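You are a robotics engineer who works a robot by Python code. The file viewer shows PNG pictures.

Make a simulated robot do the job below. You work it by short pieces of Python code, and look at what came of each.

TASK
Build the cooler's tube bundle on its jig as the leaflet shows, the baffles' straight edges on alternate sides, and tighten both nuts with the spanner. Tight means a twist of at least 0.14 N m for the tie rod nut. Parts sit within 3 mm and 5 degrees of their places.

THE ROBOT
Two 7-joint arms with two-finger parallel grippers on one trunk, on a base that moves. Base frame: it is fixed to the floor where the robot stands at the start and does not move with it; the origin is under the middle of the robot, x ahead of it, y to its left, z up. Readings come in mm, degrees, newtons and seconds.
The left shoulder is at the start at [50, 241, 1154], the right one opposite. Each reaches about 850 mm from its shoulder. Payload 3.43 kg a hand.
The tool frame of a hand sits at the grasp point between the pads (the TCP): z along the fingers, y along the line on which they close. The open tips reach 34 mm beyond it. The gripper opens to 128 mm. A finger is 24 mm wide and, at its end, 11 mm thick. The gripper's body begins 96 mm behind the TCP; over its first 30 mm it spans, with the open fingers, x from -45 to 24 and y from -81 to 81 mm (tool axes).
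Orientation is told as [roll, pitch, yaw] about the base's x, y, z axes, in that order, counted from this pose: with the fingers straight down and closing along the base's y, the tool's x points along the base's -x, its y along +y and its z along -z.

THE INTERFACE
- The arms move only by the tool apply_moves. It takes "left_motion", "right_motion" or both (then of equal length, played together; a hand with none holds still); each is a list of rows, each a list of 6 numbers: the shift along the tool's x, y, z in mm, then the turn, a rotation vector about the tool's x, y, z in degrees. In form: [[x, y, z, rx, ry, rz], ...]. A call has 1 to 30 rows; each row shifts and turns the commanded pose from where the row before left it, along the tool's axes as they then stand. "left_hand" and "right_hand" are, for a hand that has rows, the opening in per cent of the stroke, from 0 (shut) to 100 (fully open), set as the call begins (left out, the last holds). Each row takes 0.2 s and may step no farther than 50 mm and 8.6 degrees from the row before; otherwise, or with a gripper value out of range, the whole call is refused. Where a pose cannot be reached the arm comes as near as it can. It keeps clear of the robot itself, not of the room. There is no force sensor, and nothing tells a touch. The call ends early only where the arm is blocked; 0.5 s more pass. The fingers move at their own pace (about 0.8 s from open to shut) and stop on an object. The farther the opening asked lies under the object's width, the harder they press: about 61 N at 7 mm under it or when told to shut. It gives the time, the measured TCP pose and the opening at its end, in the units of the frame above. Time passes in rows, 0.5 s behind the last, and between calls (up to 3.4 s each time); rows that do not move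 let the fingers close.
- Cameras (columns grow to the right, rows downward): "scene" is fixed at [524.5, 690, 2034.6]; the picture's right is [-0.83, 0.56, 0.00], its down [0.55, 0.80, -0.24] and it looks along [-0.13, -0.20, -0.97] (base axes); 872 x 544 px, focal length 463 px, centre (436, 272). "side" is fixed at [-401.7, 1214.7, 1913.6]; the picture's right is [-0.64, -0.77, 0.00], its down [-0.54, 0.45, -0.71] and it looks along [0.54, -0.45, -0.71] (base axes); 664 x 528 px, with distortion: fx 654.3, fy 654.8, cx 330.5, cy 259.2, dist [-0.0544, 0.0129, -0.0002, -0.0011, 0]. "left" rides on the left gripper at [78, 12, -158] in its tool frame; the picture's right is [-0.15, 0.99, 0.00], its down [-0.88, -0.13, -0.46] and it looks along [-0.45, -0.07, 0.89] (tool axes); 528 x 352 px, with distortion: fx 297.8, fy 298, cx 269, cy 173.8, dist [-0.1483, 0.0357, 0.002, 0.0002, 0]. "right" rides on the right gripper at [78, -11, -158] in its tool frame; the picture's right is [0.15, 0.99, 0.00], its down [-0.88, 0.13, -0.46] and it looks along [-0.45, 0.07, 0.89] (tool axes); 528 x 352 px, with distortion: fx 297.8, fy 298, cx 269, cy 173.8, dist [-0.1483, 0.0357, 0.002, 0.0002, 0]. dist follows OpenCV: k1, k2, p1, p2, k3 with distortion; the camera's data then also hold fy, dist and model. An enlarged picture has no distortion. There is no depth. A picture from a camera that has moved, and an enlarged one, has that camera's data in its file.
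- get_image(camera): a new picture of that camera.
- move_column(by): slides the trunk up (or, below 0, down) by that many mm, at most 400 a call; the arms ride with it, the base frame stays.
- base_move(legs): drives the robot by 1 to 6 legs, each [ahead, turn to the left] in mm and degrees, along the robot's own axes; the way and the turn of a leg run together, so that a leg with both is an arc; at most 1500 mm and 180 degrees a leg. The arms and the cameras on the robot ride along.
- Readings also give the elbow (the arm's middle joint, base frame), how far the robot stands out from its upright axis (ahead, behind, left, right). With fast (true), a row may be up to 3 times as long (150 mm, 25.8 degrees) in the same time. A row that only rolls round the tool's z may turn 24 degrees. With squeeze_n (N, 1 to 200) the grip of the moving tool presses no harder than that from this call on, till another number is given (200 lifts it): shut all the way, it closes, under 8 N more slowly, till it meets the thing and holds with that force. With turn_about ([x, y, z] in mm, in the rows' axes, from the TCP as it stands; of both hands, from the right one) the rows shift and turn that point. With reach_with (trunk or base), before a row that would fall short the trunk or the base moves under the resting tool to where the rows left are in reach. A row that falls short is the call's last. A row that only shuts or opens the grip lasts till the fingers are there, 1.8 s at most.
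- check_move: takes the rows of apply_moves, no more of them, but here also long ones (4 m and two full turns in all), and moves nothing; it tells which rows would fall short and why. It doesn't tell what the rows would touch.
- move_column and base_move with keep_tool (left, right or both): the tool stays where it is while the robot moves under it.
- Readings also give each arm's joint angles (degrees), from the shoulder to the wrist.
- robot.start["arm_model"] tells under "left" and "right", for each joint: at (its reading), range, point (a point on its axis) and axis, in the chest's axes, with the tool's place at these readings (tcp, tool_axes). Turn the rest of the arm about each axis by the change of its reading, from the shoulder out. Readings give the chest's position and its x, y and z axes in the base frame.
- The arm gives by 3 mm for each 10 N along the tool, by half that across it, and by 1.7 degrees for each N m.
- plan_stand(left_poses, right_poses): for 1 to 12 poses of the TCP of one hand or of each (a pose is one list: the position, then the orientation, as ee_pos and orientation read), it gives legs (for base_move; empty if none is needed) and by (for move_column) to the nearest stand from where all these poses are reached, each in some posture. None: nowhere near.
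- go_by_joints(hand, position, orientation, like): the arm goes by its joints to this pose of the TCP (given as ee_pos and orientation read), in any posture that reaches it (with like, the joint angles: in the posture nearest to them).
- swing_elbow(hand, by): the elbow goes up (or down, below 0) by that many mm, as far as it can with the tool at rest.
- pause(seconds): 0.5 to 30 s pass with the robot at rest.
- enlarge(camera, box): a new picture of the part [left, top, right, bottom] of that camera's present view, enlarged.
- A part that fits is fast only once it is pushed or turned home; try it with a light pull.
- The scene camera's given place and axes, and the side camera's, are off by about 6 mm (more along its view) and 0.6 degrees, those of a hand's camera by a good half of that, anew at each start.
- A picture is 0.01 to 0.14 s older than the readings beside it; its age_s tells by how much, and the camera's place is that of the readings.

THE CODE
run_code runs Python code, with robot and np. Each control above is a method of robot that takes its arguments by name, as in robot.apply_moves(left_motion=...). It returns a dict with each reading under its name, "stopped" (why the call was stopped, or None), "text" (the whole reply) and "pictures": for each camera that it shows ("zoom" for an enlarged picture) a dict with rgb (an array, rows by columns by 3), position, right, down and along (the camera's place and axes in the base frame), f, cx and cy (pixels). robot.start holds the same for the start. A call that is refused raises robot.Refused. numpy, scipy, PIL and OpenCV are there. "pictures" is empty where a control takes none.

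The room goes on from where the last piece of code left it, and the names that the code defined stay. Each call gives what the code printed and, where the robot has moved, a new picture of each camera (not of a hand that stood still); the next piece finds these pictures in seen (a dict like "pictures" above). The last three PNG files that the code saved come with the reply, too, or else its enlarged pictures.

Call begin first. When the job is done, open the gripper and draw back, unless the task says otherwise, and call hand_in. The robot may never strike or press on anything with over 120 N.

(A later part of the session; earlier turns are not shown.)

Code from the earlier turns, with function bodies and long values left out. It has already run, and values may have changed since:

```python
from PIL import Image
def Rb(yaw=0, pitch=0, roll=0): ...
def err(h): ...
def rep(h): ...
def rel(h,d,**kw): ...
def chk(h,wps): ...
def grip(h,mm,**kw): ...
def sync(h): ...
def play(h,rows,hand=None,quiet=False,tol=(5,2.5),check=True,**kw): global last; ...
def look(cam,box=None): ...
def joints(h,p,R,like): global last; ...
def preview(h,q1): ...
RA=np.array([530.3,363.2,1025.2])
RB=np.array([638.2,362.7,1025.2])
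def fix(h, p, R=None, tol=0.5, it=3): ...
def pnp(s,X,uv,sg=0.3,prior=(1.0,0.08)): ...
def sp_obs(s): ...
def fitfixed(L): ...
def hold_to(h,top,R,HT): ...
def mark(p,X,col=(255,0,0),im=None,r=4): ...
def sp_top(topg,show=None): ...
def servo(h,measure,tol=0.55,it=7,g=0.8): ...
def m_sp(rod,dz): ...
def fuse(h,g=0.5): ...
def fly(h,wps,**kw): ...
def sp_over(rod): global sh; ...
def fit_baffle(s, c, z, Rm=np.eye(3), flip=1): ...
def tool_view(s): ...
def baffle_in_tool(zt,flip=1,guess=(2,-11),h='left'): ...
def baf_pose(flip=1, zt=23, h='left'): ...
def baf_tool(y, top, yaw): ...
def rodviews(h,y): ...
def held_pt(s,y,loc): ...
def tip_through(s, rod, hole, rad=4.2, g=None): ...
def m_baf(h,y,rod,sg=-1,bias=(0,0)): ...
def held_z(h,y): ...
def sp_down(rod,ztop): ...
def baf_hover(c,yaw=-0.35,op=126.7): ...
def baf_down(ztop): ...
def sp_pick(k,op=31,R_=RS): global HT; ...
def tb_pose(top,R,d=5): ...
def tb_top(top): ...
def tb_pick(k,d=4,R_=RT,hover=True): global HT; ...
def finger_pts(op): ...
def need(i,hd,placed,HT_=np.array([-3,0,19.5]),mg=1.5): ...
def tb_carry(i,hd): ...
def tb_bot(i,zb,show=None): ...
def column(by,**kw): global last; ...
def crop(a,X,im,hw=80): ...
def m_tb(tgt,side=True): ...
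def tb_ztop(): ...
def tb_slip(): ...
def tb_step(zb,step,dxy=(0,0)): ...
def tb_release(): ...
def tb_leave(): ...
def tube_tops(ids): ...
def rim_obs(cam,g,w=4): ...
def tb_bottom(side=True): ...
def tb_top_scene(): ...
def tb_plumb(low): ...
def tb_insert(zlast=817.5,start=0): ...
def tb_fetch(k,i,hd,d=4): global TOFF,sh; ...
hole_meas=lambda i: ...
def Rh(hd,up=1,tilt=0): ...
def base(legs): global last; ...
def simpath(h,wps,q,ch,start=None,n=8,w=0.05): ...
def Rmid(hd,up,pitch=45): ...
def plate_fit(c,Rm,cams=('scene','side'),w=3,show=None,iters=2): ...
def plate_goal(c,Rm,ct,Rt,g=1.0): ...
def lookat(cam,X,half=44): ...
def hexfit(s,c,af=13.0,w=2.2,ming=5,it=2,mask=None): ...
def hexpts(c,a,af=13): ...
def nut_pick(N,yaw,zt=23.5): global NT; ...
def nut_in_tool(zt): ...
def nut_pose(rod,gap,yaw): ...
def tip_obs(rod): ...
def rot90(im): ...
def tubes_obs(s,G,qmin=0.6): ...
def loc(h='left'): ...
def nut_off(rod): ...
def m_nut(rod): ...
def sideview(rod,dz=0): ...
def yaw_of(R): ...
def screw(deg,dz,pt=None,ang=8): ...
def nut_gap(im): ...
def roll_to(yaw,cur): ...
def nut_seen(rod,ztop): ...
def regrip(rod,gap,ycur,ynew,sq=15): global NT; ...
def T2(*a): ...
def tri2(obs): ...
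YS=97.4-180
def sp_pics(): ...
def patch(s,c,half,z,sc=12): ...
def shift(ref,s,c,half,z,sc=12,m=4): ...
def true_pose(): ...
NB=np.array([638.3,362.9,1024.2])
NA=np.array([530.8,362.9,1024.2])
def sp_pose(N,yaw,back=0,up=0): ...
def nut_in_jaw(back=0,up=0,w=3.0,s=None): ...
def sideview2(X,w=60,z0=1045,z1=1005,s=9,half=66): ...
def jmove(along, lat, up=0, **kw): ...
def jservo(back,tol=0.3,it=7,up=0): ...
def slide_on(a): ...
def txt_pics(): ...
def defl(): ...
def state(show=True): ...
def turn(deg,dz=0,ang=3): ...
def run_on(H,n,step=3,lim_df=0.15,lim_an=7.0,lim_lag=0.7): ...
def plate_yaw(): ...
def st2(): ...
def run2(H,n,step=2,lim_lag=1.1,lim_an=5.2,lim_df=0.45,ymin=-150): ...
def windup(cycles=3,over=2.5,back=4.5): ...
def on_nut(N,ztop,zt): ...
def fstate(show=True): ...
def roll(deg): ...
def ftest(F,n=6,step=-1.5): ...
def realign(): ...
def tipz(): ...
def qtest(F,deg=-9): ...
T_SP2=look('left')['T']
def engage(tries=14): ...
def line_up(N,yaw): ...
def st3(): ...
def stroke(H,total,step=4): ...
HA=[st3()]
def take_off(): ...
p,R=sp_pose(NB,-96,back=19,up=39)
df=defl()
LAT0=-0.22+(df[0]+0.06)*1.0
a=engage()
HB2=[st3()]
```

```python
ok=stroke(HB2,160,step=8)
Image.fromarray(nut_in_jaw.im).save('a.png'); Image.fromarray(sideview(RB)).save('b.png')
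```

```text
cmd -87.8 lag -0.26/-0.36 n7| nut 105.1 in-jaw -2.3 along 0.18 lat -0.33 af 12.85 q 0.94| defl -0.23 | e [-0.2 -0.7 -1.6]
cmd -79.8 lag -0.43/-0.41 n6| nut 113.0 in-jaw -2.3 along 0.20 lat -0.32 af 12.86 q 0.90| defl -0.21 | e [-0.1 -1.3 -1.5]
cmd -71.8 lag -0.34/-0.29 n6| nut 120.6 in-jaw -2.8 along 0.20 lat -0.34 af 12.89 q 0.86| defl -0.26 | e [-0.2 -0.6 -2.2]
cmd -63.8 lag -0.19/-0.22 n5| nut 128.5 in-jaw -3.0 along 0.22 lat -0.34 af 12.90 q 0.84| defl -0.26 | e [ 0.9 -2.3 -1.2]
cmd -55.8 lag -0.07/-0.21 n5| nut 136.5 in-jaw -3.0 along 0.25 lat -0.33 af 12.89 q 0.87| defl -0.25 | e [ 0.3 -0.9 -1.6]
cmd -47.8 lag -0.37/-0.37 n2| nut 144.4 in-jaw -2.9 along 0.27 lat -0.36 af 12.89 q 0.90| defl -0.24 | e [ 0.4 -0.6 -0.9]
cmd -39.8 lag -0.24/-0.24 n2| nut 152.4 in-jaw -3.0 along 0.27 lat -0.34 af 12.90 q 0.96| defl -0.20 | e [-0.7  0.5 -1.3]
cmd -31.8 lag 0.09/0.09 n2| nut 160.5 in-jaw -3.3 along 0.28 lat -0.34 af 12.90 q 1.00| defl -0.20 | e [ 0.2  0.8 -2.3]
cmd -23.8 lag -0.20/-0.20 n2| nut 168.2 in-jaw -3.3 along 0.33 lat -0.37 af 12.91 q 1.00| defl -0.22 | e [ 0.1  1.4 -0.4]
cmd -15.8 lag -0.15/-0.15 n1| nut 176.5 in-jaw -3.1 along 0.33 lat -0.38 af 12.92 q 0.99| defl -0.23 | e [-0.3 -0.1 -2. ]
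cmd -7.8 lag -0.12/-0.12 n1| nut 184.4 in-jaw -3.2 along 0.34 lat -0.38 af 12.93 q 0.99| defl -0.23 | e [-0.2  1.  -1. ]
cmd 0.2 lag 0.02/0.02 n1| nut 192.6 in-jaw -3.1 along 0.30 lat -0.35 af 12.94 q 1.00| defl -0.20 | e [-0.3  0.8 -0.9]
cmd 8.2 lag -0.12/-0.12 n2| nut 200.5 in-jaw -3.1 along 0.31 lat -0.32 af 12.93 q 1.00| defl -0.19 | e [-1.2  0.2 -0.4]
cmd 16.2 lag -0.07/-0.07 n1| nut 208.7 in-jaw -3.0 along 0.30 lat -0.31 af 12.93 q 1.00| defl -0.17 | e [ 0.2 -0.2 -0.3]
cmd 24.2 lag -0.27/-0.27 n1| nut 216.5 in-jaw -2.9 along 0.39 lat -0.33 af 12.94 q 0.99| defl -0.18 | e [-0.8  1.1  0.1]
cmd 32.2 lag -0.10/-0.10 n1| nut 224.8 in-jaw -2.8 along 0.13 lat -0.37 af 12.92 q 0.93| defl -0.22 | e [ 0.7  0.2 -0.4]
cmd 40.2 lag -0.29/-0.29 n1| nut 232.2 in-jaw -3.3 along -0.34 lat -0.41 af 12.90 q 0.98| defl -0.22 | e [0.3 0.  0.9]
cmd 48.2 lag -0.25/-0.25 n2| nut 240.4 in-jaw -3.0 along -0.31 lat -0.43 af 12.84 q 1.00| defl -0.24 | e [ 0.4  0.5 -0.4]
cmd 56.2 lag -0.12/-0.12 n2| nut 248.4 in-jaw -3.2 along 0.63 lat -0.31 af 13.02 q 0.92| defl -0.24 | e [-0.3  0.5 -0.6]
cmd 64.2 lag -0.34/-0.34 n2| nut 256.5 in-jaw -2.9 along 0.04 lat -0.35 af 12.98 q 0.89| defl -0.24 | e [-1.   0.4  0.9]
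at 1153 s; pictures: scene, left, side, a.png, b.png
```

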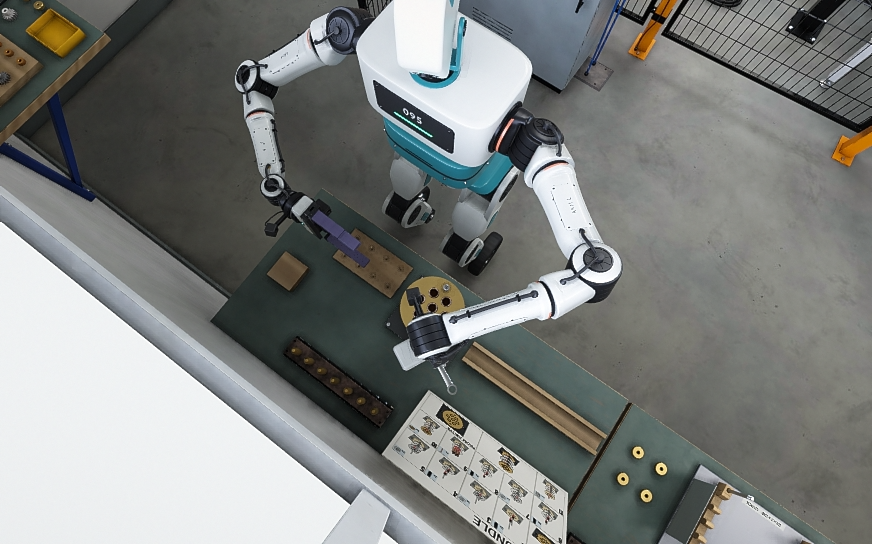

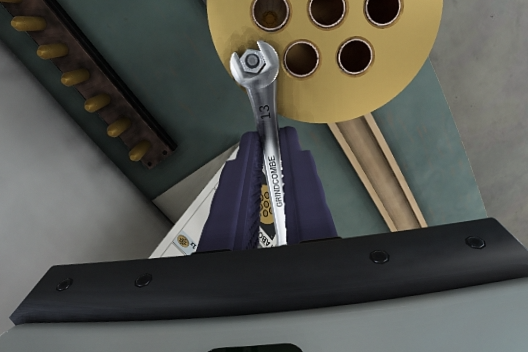

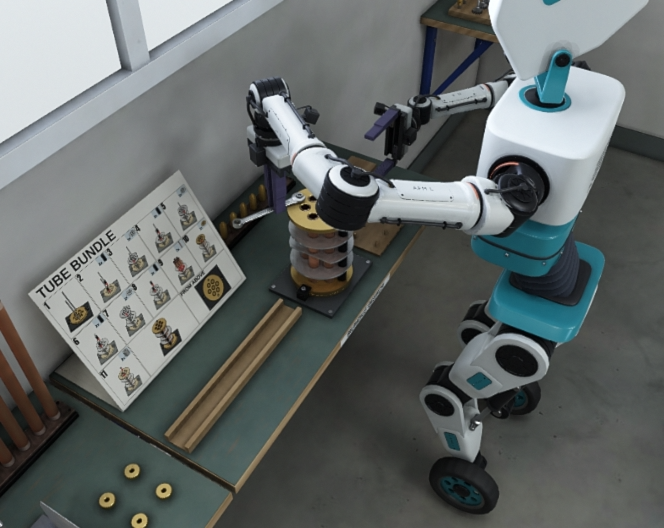

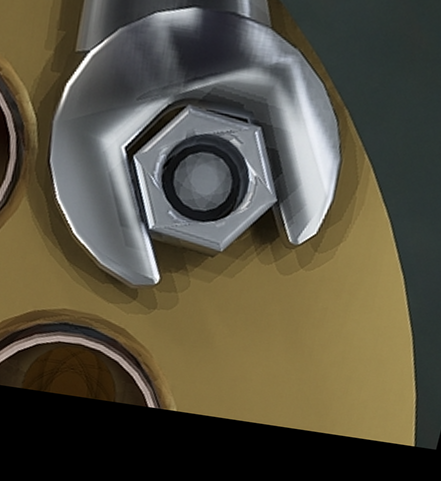

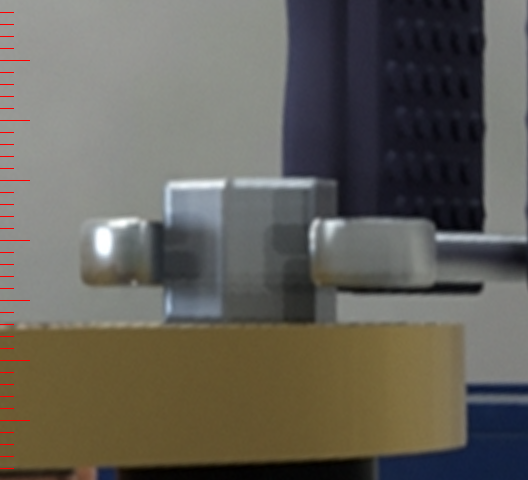

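```python
HB3=[HB2[-1]]
ok=stroke(HB3,-174,step=6)
f=lambda G,k:np.mean([g[k] for g in G],0)
print('free: lag %.2f e %s defl %.2f'%(f(HB3[2:6],'lag'),f(HB3[2:6],'et').round(1),f(HB3[2:6],'df')),' end: lag %.2f e %s defl %.2f'%(f(HB3[-5:],'lag'),f(HB3[-5:],'et').round(1),f(HB3[-5:],'df')))
Image.fromarray(nut_in_jaw.im).save('a.png'); Image.fromarray(sideview(RB)).save('b.png')
```

```text
cmd 58.2 lag 0.05/0.05 n2| nut 256.2 in-jaw 2.4 along -0.04 lat -0.48 af 12.85 q 0.94| defl -0.24 | e [-0.8  0.5 -1.6]
cmd 52.2 lag 0.26/0.26 n2| nut 250.8 in-jaw 2.8 along 0.39 lat -0.48 af 12.89 q 0.91| defl -0.22 | e [-0.1 -0.4 -1.5]
cmd 46.2 lag 0.10/0.10 n2| nut 244.7 in-jaw 2.9 along -0.25 lat -0.53 af 12.77 q 1.00| defl -0.20 | e [ 0.3  0.9 -2.4]
cmd 40.2 lag 0.39/0.39 n1| nut 239.5 in-jaw 3.4 along -0.23 lat -0.45 af 12.75 q 1.00| defl -0.12 | e [-0.6  2.5 -1.2]
cmd 34.2 lag 0.37/0.37 n1| nut 233.2 in-jaw 3.2 along -0.28 lat -0.34 af 12.87 q 0.88| defl -0.08 | e [-0.   1.8 -1.2]
cmd 28.2 lag 0.19/0.19 n1| nut 227.2 in-jaw 3.3 along -0.09 lat -0.30 af 12.84 q 0.89| defl -0.04 | e [ 0.3  1.  -1.7]
cmd 22.2 lag 0.34/0.34 n1| nut 221.1 in-jaw 3.1 along 0.33 lat -0.28 af 12.90 q 0.98| defl -0.02 | e [-1.   1.  -0.7]
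cmd 16.2 lag 0.05/0.05 n1| nut 214.8 in-jaw 3.0 along 0.41 lat -0.27 af 12.90 q 0.99| defl -0.03 | e [-1.1  1.  -1.6]
cmd 10.2 lag 0.16/0.16 n1| nut 209.1 in-jaw 3.2 along 0.44 lat -0.25 af 12.91 q 0.99| defl -0.04 | e [-0.9  0.3 -1.9]
cmd 4.2 lag 0.37/0.37 n1| nut 203.5 in-jaw 3.5 along 0.48 lat -0.21 af 12.91 q 0.99| defl -0.04 | e [-0.7  2.3 -1.6]
cmd -1.8 lag 0.22/0.22 n1| nut 197.8 in-jaw 3.9 along 0.60 lat 0.04 af 12.91 q 0.99| defl 0.22 | e [-0.7  1.  -1.6]
cmd -7.8 lag 0.19/0.19 n1| nut 191.7 in-jaw 3.8 along 0.62 lat 0.02 af 12.92 q 1.00| defl 0.21 | e [-0.1  1.5 -1.5]
cmd -13.8 lag 0.13/0.13 n1| nut 185.6 in-jaw 3.7 along 0.63 lat 0.02 af 12.92 q 1.00| defl 0.21 | e [-0.1  1.  -0.8]
cmd -19.8 lag 0.40/0.40 n1| nut 179.8 in-jaw 3.7 along 0.63 lat 0.04 af 12.92 q 1.00| defl 0.24 | e [ 0.3  0.3 -1.1]
cmd -25.8 lag 0.58/0.58 n2| nut 174.1 in-jaw 3.8 along 0.62 lat 0.05 af 12.93 q 0.97| defl 0.24 | e [ 0.1  2.1 -1. ]
cmd -31.8 lag 0.06/0.06 n2| nut 167.5 in-jaw 3.7 along 0.62 lat -0.00 af 12.95 q 0.93| defl 0.20 | e [0.4 0.9 0.4]
cmd -37.8 lag 0.36/0.36 n2| nut 161.9 in-jaw 3.8 along 0.62 lat 0.03 af 12.95 q 0.91| defl 0.20 | e [-0.2  0.6 -0.4]
cmd -43.8 lag 0.05/0.05 n2| nut 155.7 in-jaw 3.9 along 0.58 lat 0.04 af 12.94 q 0.90| defl 0.22 | e [-0.8 -0.2 -2.1]
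cmd -49.8 lag 0.36/0.36 n2| nut 150.2 in-jaw 4.1 along 0.60 lat 0.13 af 12.94 q 0.88| defl 0.29 | e [-0.9  0.8 -0.3]
cmd -55.8 lag 0.50/0.65 n5| nut 144.5 in-jaw 4.2 along 0.61 lat 0.15 af 12.94 q 0.87| defl 0.29 | e [-0.6  2.1  0.3]
cmd -61.8 lag 0.53/0.62 n5| nut 138.6 in-jaw 4.2 along 0.61 lat 0.29 af 12.96 q 0.86| defl 0.40 | e [ 0.5  0.6 -0.6]
cmd -67.8 lag 0.75/0.86 n5| nut 133.0 in-jaw 4.4 along 0.58 lat 0.45 af 12.95 q 0.87| defl 0.55 | e [-0.5  1.2 -0.7]
cmd -73.8 lag 0.57/0.59 n6| nut 126.7 in-jaw 4.4 along 0.58 lat 0.43 af 12.95 q 0.87| defl 0.53 | e [ 0.9  1.2 -0.2]
cmd -79.8 lag 0.34/0.48 n6| nut 120.6 in-jaw 4.4 along 0.58 lat 0.42 af 12.94 q 0.87| defl 0.53 | e [0.6 1.  0.9]
cmd -85.8 lag 0.50/0.67 n7| nut 114.8 in-jaw 4.4 along 0.59 lat 0.38 af 12.93 q 0.89| defl 0.50 | e [ 0.3  0.6 -1. ]
cmd -91.8 lag 0.58/0.67 n7| nut 108.8 in-jaw 4.4 along 0.58 lat 0.45 af 12.93 q 0.90| defl 0.53 | e [-0.4 -0.2 -0.6]
cmd -97.8 lag 0.15/0.36 n7| nut 102.5 in-jaw 4.5 along 0.58 lat 0.40 af 12.92 q 0.89| defl 0.46 | e [-1.   0.9  0.2]
cmd -103.8 lag 0.23/0.32 n7| nut 96.3 in-jaw 4.3 along 0.55 lat 0.32 af 12.90 q 0.93| defl 0.41 | e [-0.1 -1.  -0.1]
cmd -109.8 lag 0.22/0.28 n7| nut 90.4 in-jaw 4.4 along 0.49 lat 0.31 af 12.90 q 0.91| defl 0.39 | e [ 0.5 -0.4 -0.8]
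free: lag 0.28 e [-0.1  1.2 -1.6] defl -0.16  end: lag 0.34 e [-0.1 -0.  -0.5] defl 0.46
at 1175 s; pictures: scene, left, side, a.png, b.png
```

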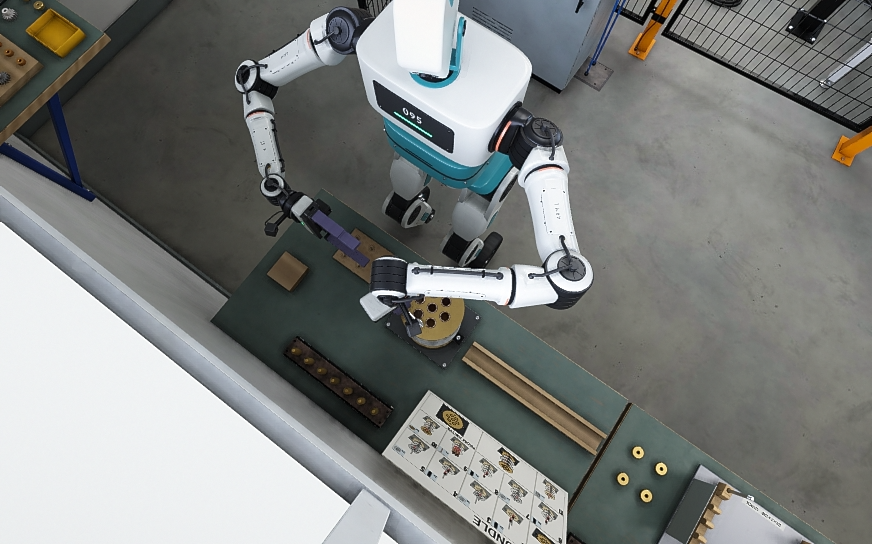

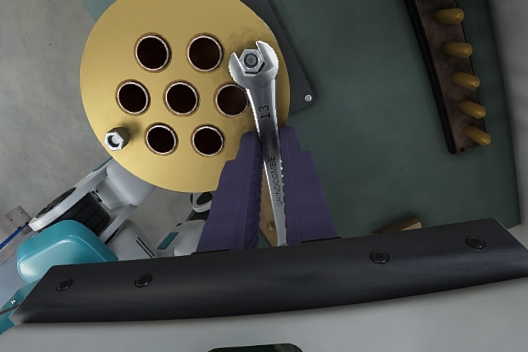

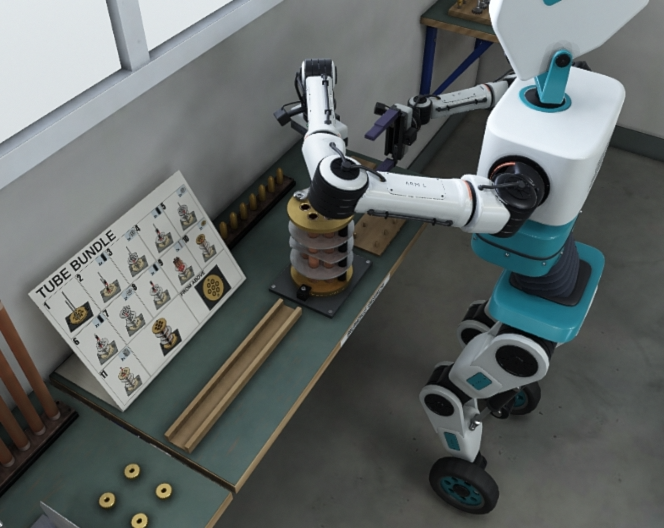

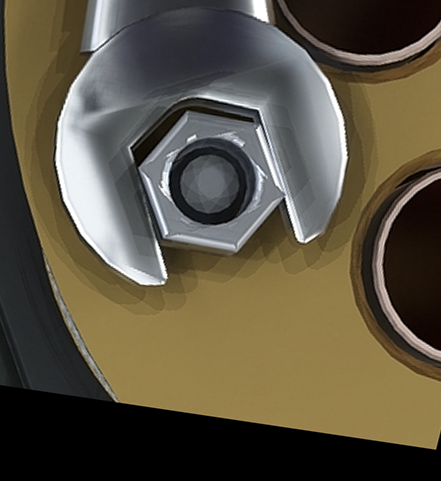

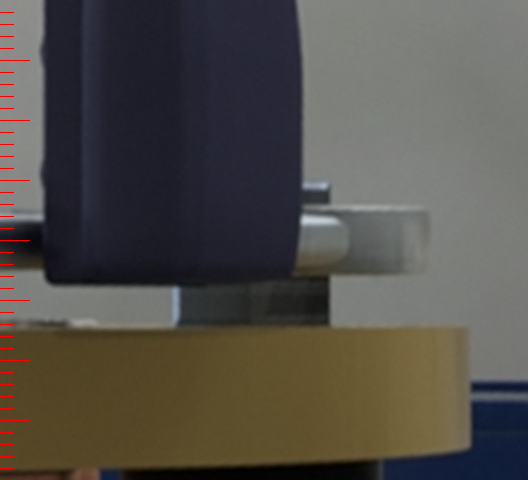

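```python
take_off()
fly('left',[([610,400,1098],Rb(-100)),([530,525,1090],Rb(YS))],step=25)
fly('left',[([500,580,1000],Rb(YS)),([495.5,593,870],Rb(YS))],step=30)
tgt=np.array([495.6,593.0,T_SP2[0][2]])
d=tgt-look('left')['T'][0]; rel('left',[d[0],d[1],d[2]+6],step=8)
d=tgt-look('left')['T'][0]; print(d)
rel('left',[0.5*d[0],0.5*d[1],d[2]-0.5],n=3)
print(look('left')['T'][0],T_SP2[0])
```

```text
cmd -106.3 lag -0.12/-0.02 n7| nut 90.1 in-jaw 0.9 along -0.26 lat 0.31 af 12.90 q 0.91| defl 0.21 | e [-1.1  0.  -0.1]
[ 0.52  0.3   0.6  12.87  0.92] [ 0.1  2.8 -1.7]
[ 7.14  0.41  0.53 12.9   0.94] [ 1.9  3.  -0.6]
[12.11  0.48  0.51 12.91  0.99] [1.  1.4 0. ]
[17.05  1.81  0.73 12.84  1.  ] [ 0.9  0.  -0.2]
left cmd [ 530.  525. 1090.] err [-2.5 -3.8  0.4] [ 0.1 -0.2  0.1] open 13.4 q [115, 78, -90, 109, 103, -111, -49] chest z 1177.9 
left cmd [495.5 593.  870. ] err [-0.9 -0.6  0.2] [-0.1 -0.4  0.1] open 13.4 q [91, 94, -104, 112, 85, -77, -64] chest z 1177.9 
left cmd [495.9 593.4 839.7] err [ 0.8  0.9 -0.6] [-0.3 -0.2  0.1] open 13.4 q [87, 92, -107, 109, 84, -71, -64] chest z 1177.9 
[-1.22 -1.28 -5.52]
left cmd [495.3 592.8 833.7] err [1.7 0.  1.6] [-0.5 -0.3  0.1] open 13.5 q [87, 92, -107, 109, 84, -70, -63] chest z 1177.9 
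[496.75 592.9  834.81] [492.58 592.28 834.06]
at 1187 s; pictures: scene, left, side, 4138_zoom.png, 4140_zoom.png, 4142_zoom.png
```

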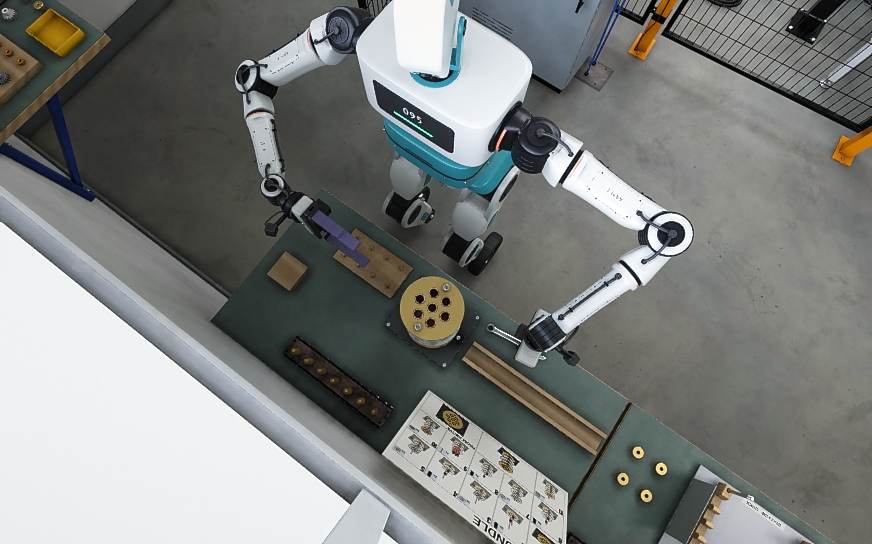

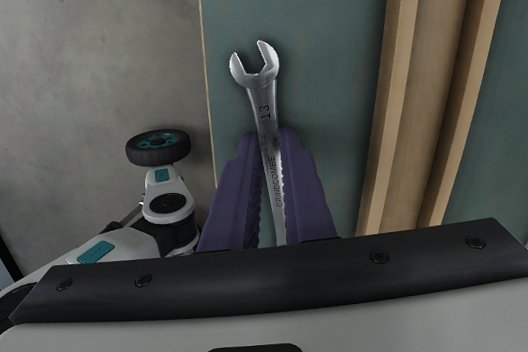

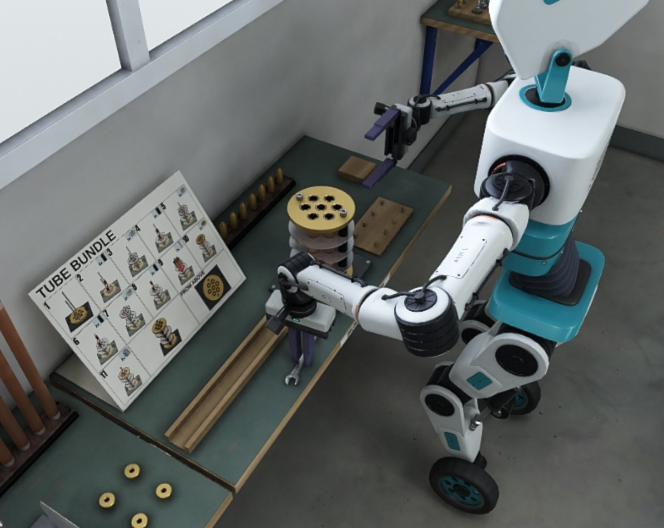

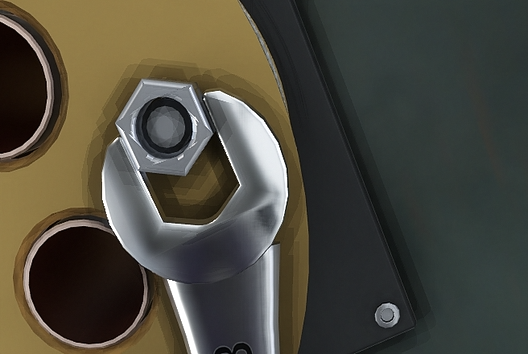

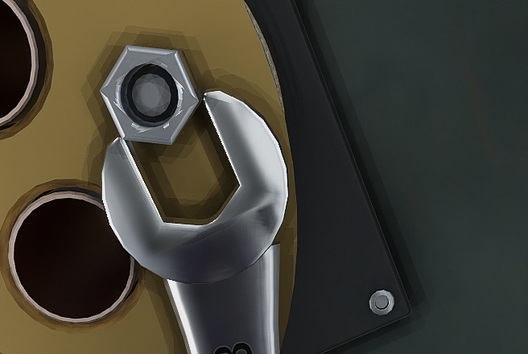

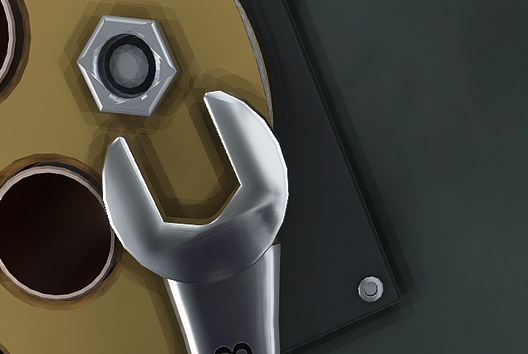

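```python
grip('left',34); play('left',[[0]*6],quiet=True)
rel('left',[0,0,50],step=10); fuse('left')
fly('left',[([495,590,980],None)],step=25)
t,d1,d2,dz,v=true_pose(); print('spanner vs start',d1,d2,v)
fly('right',[([578,170,992],None)],step=15)
ims=[]
for X in ([638,363,1005.],[530,363,1005.]):
    ims.append(np.rot90(lookat('right',np.array(X),44)['rgb'],-1))
Image.fromarray(np.hstack(ims)).resize((1056,792),Image.LANCZOS).save('a.png')
b=lookat('right',np.array([584,363,920.]),170); Image.fromarray(np.rot90(b['rgb'],-1).copy()).resize((b['rgb'].shape[0]*2,b['rgb'].shape[1]*2),Image.LANCZOS).save('b.png')
Image.fromarray(look('side',[240,170,400,330])['rgb']).save('c.png')
```

```text
left cmd [495.3 592.8 833.7] err [1.7 0.1 0.6] [-0.   0.   0.1] open 34.3 q [87, 91, -107, 109, 83, -71, -63] chest z 1177.9 
left cmd [495.3 592.8 883.7] err [ 1.1 -0.2  0.2] [-0.1 -0.   0.1] open 34.1 q [90, 94, -101, 112, 86, -80, -64] chest z 1177.9 
left cmd [495. 590. 980.] err [ 0.3 -3.4  1.8] [-0.  -0.   0.1] open 34.1 q [96, 94, -88, 113, 93, -97, -63] chest z 1177.9 
spanner vs start [ 0.77 -1.61] [ 1.31 -1.61] (0.8945260643959045, 0.5956957936286926)
right cmd [578. 170. 992.] err [-2.1  0.9 -2. ] [ 0.  -0.  -0.1] open 128.1 q [44, 39, -66, 103, -34, 32, -1] chest z 1177.9
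at 1193 s; pictures: scene, right, left, side, a.png, b.png, c.png
```

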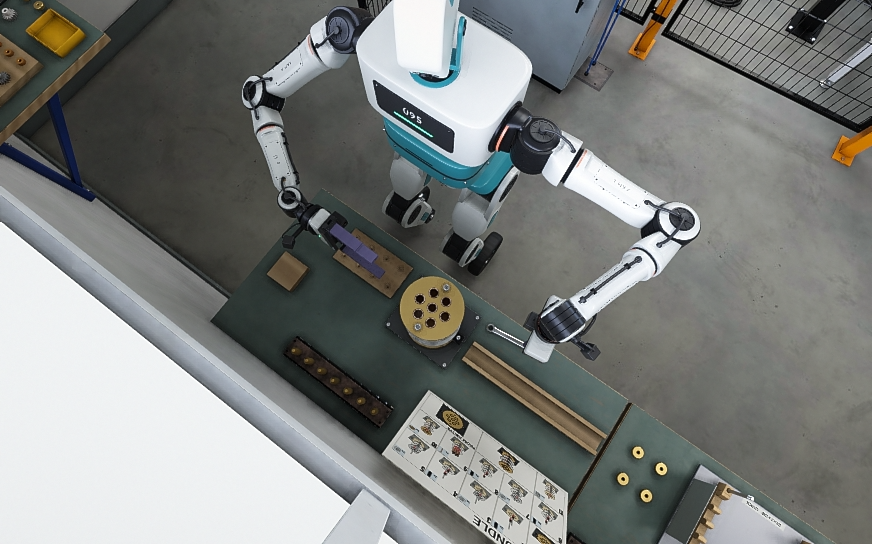

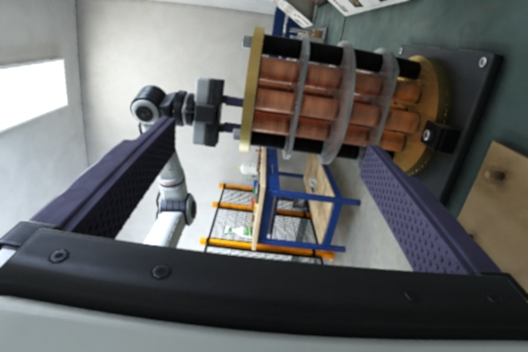

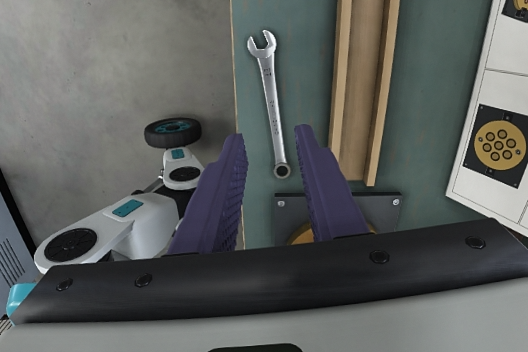

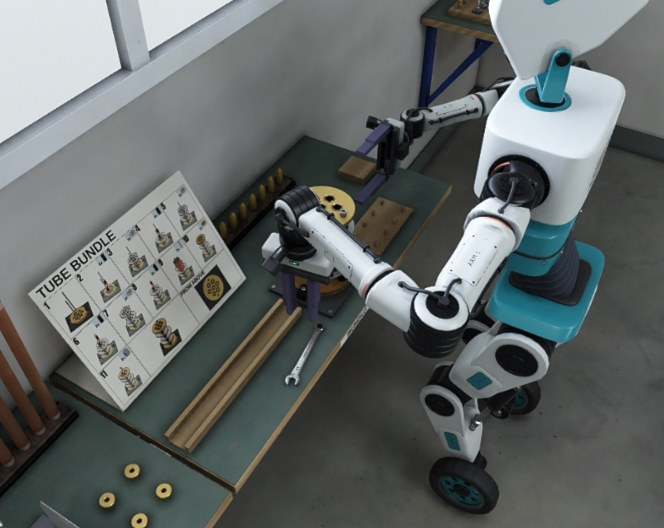

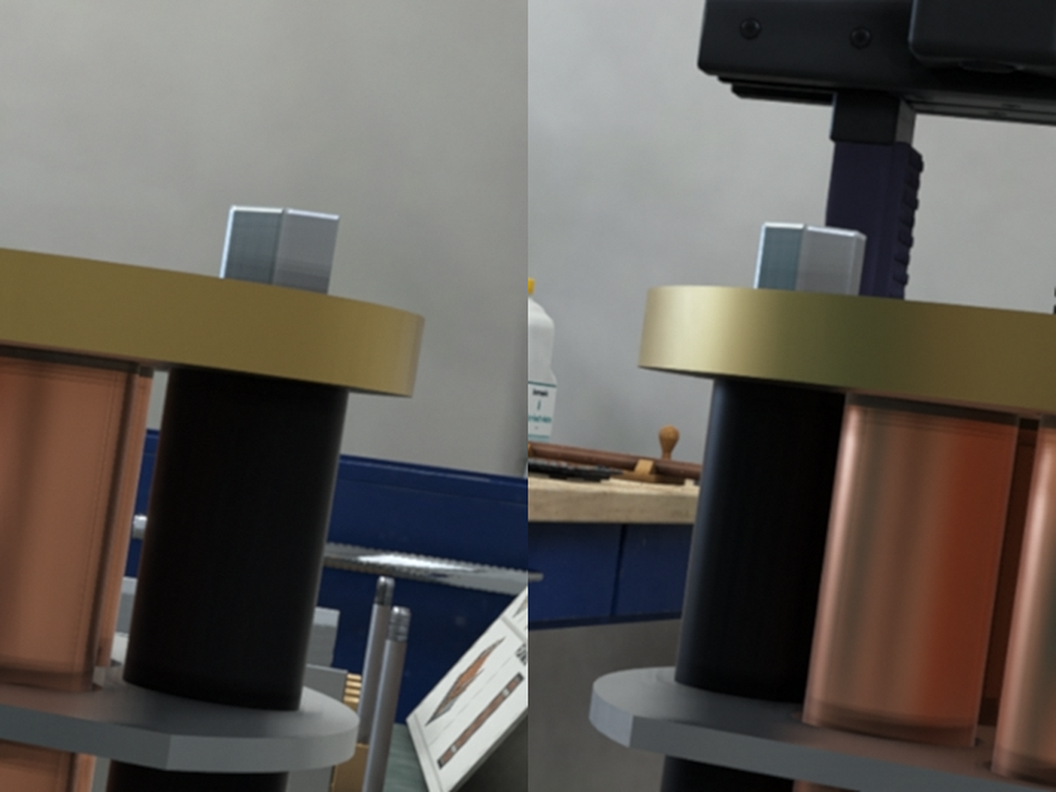

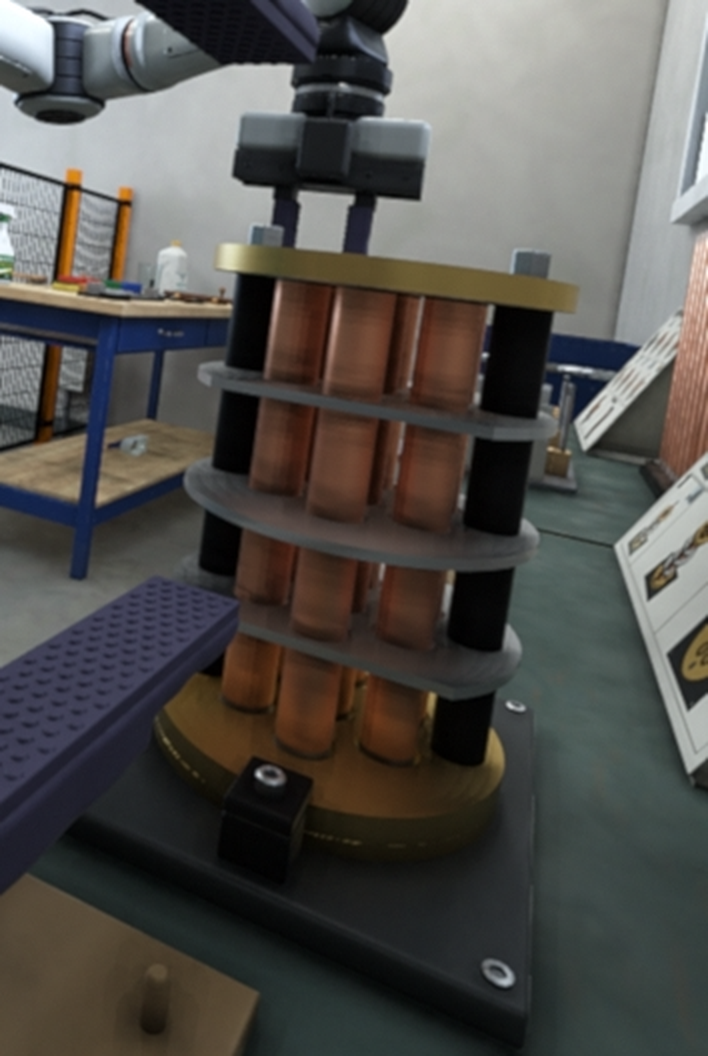

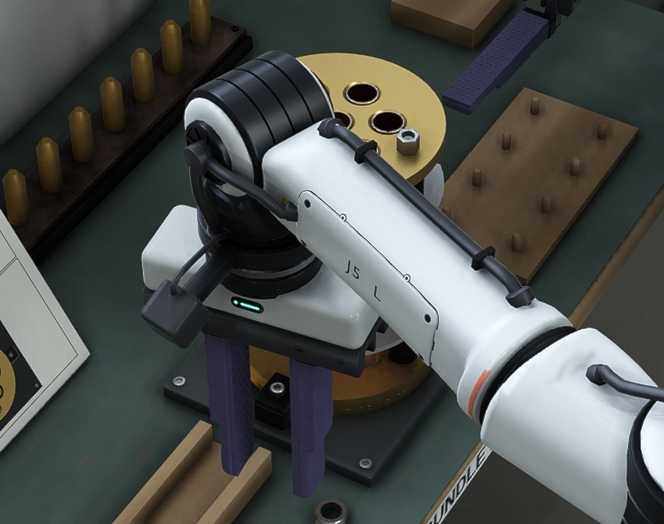

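```python
fly('right',[([560,60,1020],Rh(80,-1)),([520,-40,1040],Rh(65,-1))])
fly('left',[([470,640,1050],Rb(-20))],hand=100,step=25,squeeze_n=200)
lf=look('scene',[375,380,585,544]); Image.fromarray(np.rot90(lf['rgb'],2).copy()).resize((lf['rgb'].shape[1]*3//2,lf['rgb'].shape[0]*3//2),Image.LANCZOS).save('a.png')
ls=look('side',[20,160,260,420]); Image.fromarray(ls['rgb']).resize((ls['rgb'].shape[1]*2,ls['rgb'].shape[0]*2),Image.LANCZOS).save('b.png')
i1=look('side',[260,175,385,325])['rgb']; i2=look('scene',[375,262,495,372])['rgb']
h=min(i1.shape[0],i2.shape[0]); Image.fromarray(np.hstack([i1[:h],i2[:h]])).save('c.png')
```

```text
right cmd [ 520.  -40. 1040.] err [2.  0.3 0.5] [-0.2 -0.  -0. ] open 128.1 q [-7, 92, -26, 132, 29, 31, -55] chest z 1177.6 
left cmd [ 470.  640. 1050.] err [ 1.   1.6 -3. ] [-0.3 -0.1 -0. ] open 128.1 q [99, 97, -78, 106, 95, -111, -10] chest z 1174.4
at 1197 s; pictures: scene, right, left, side, a.png, b.png, c.png
```

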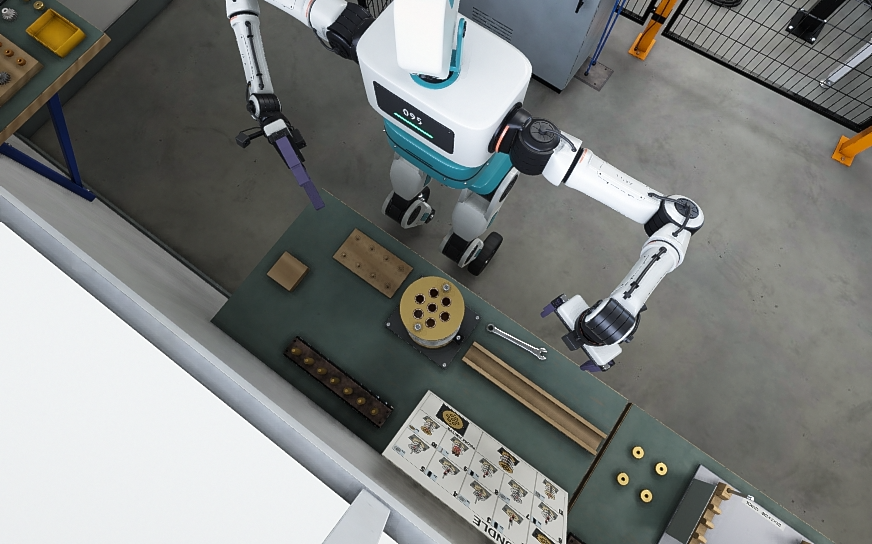

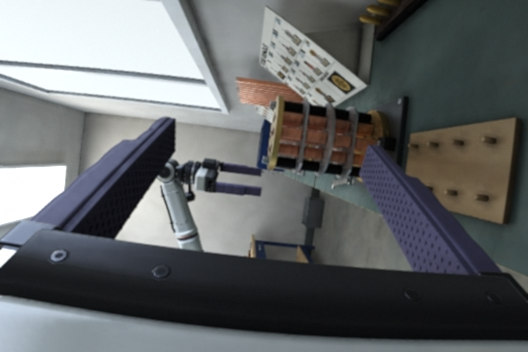

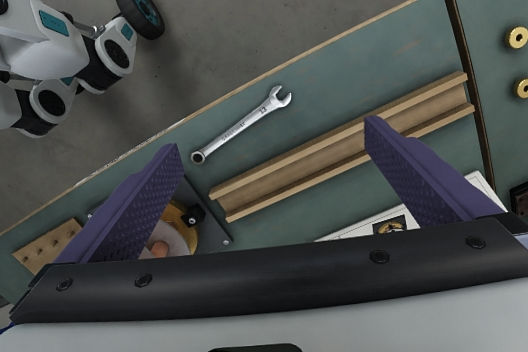

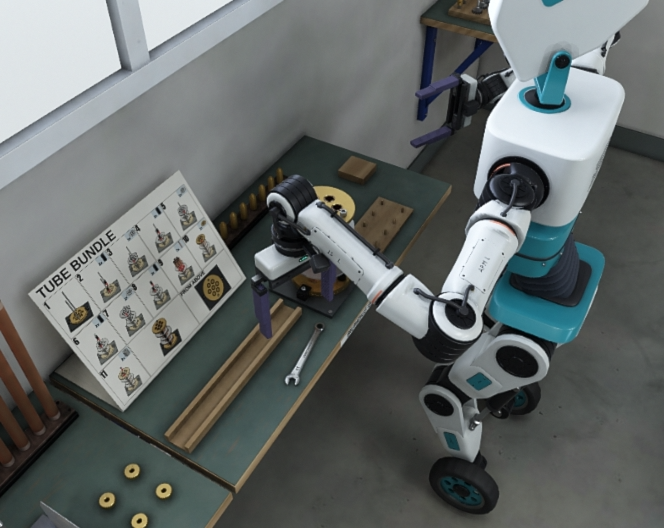

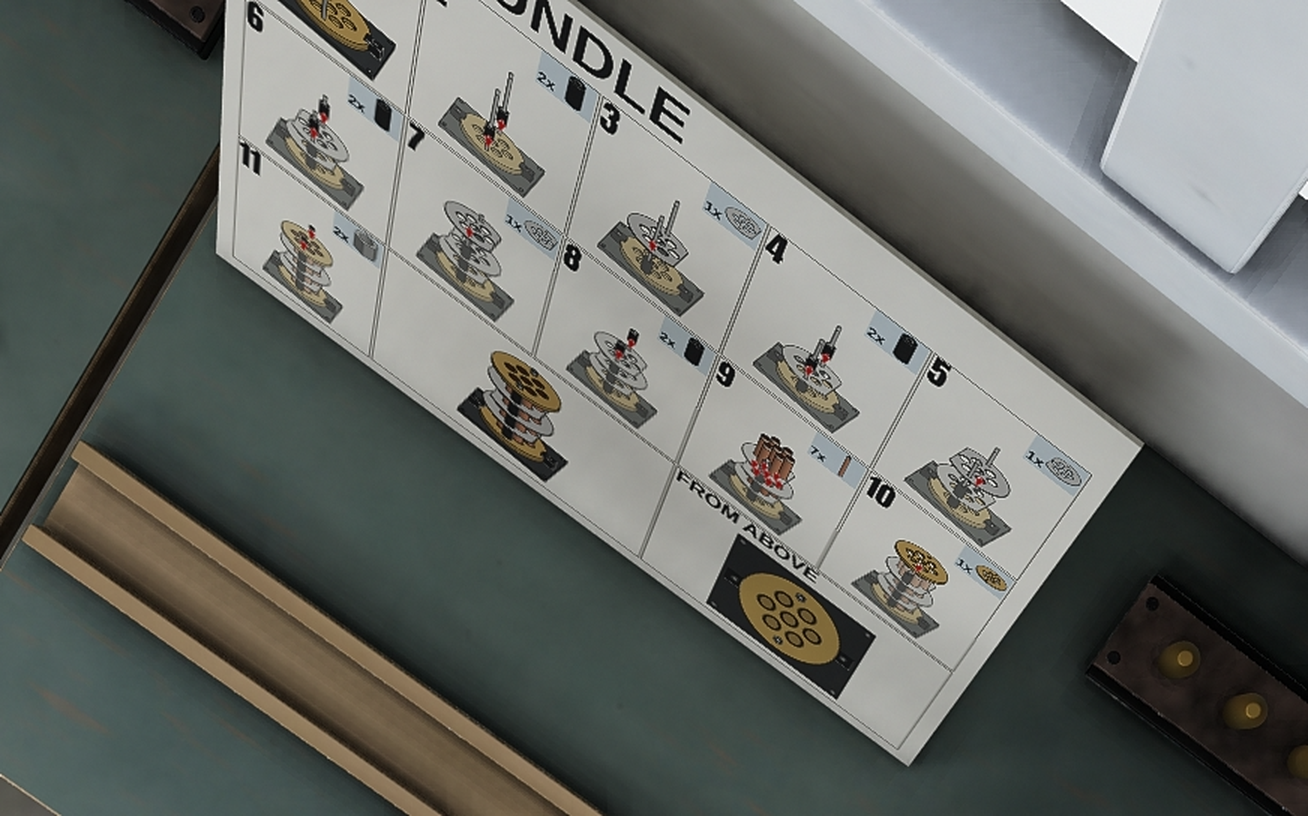

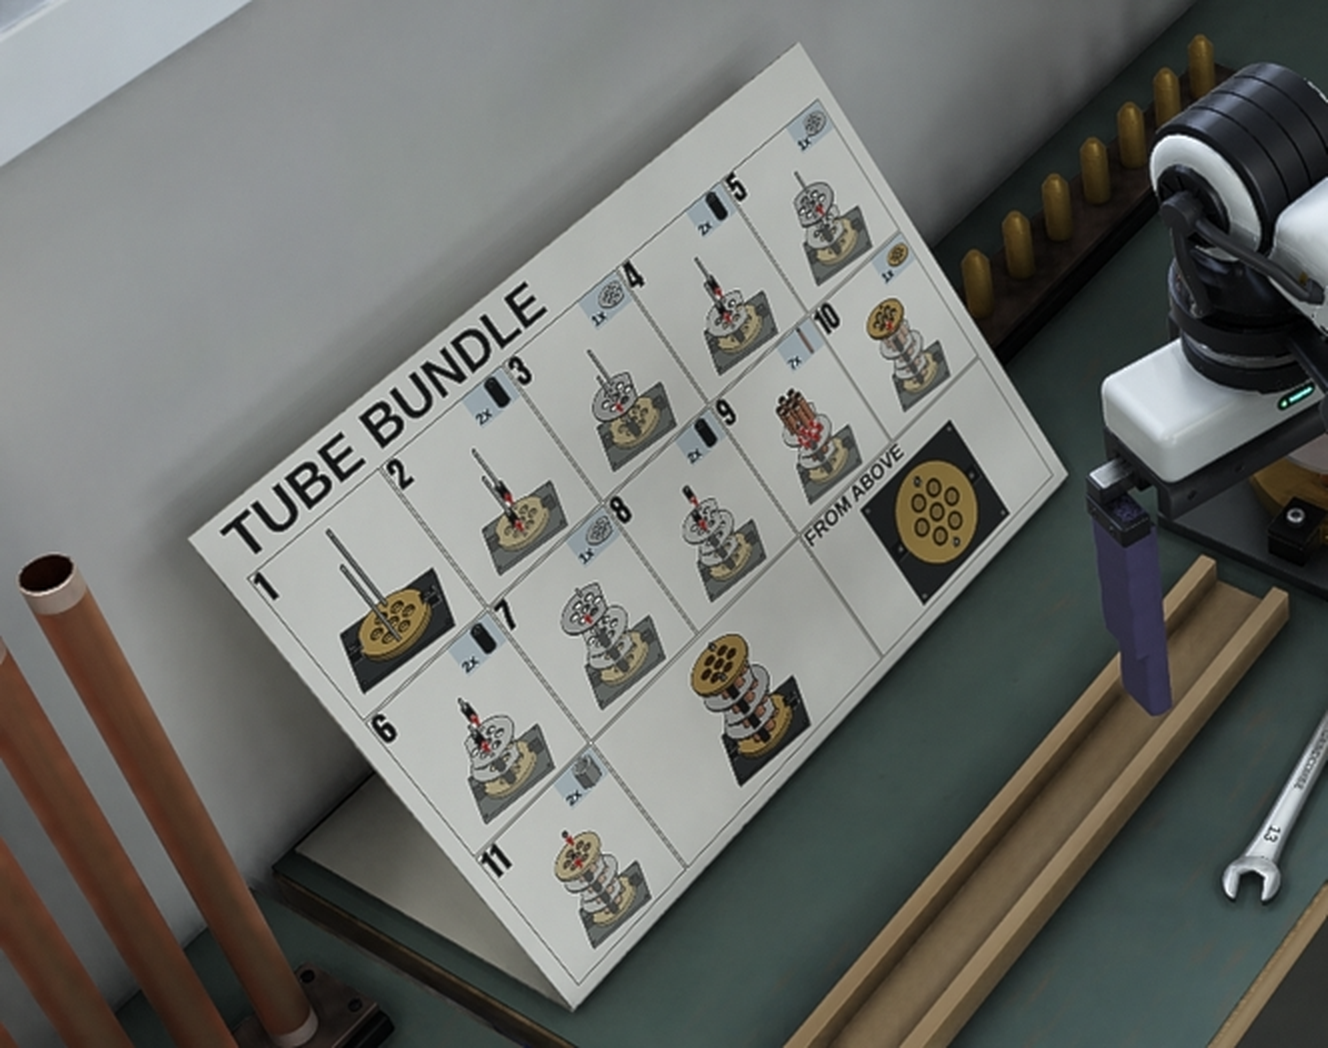

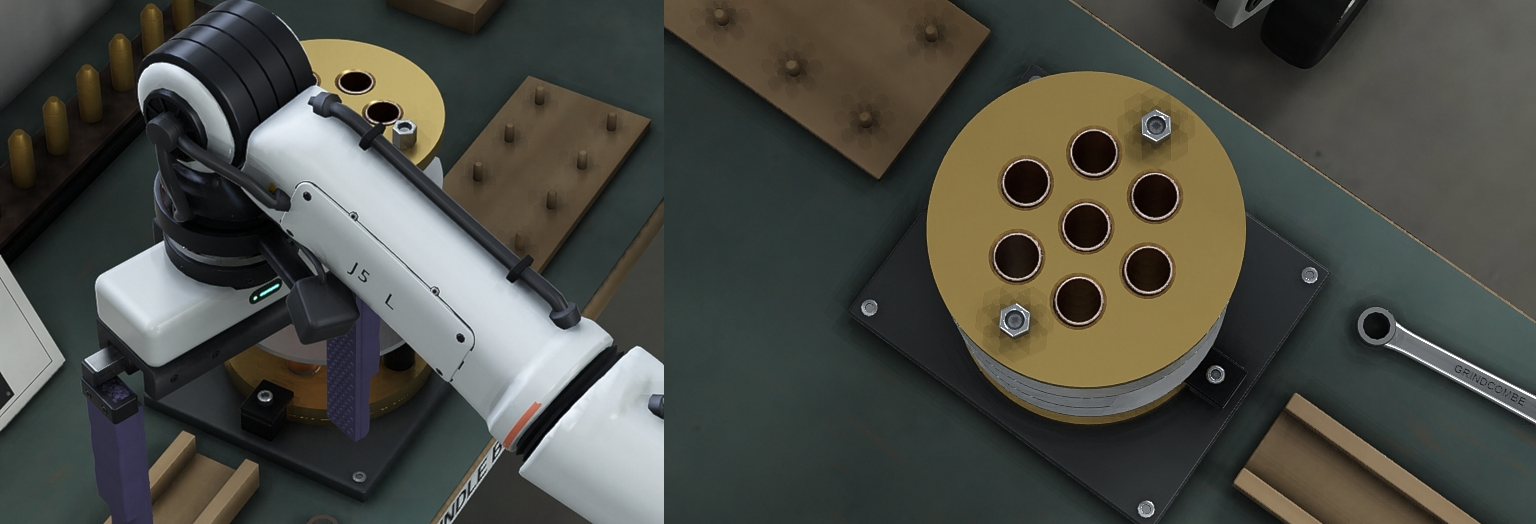

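Request:
hand_in()

```text
Handed in.
```

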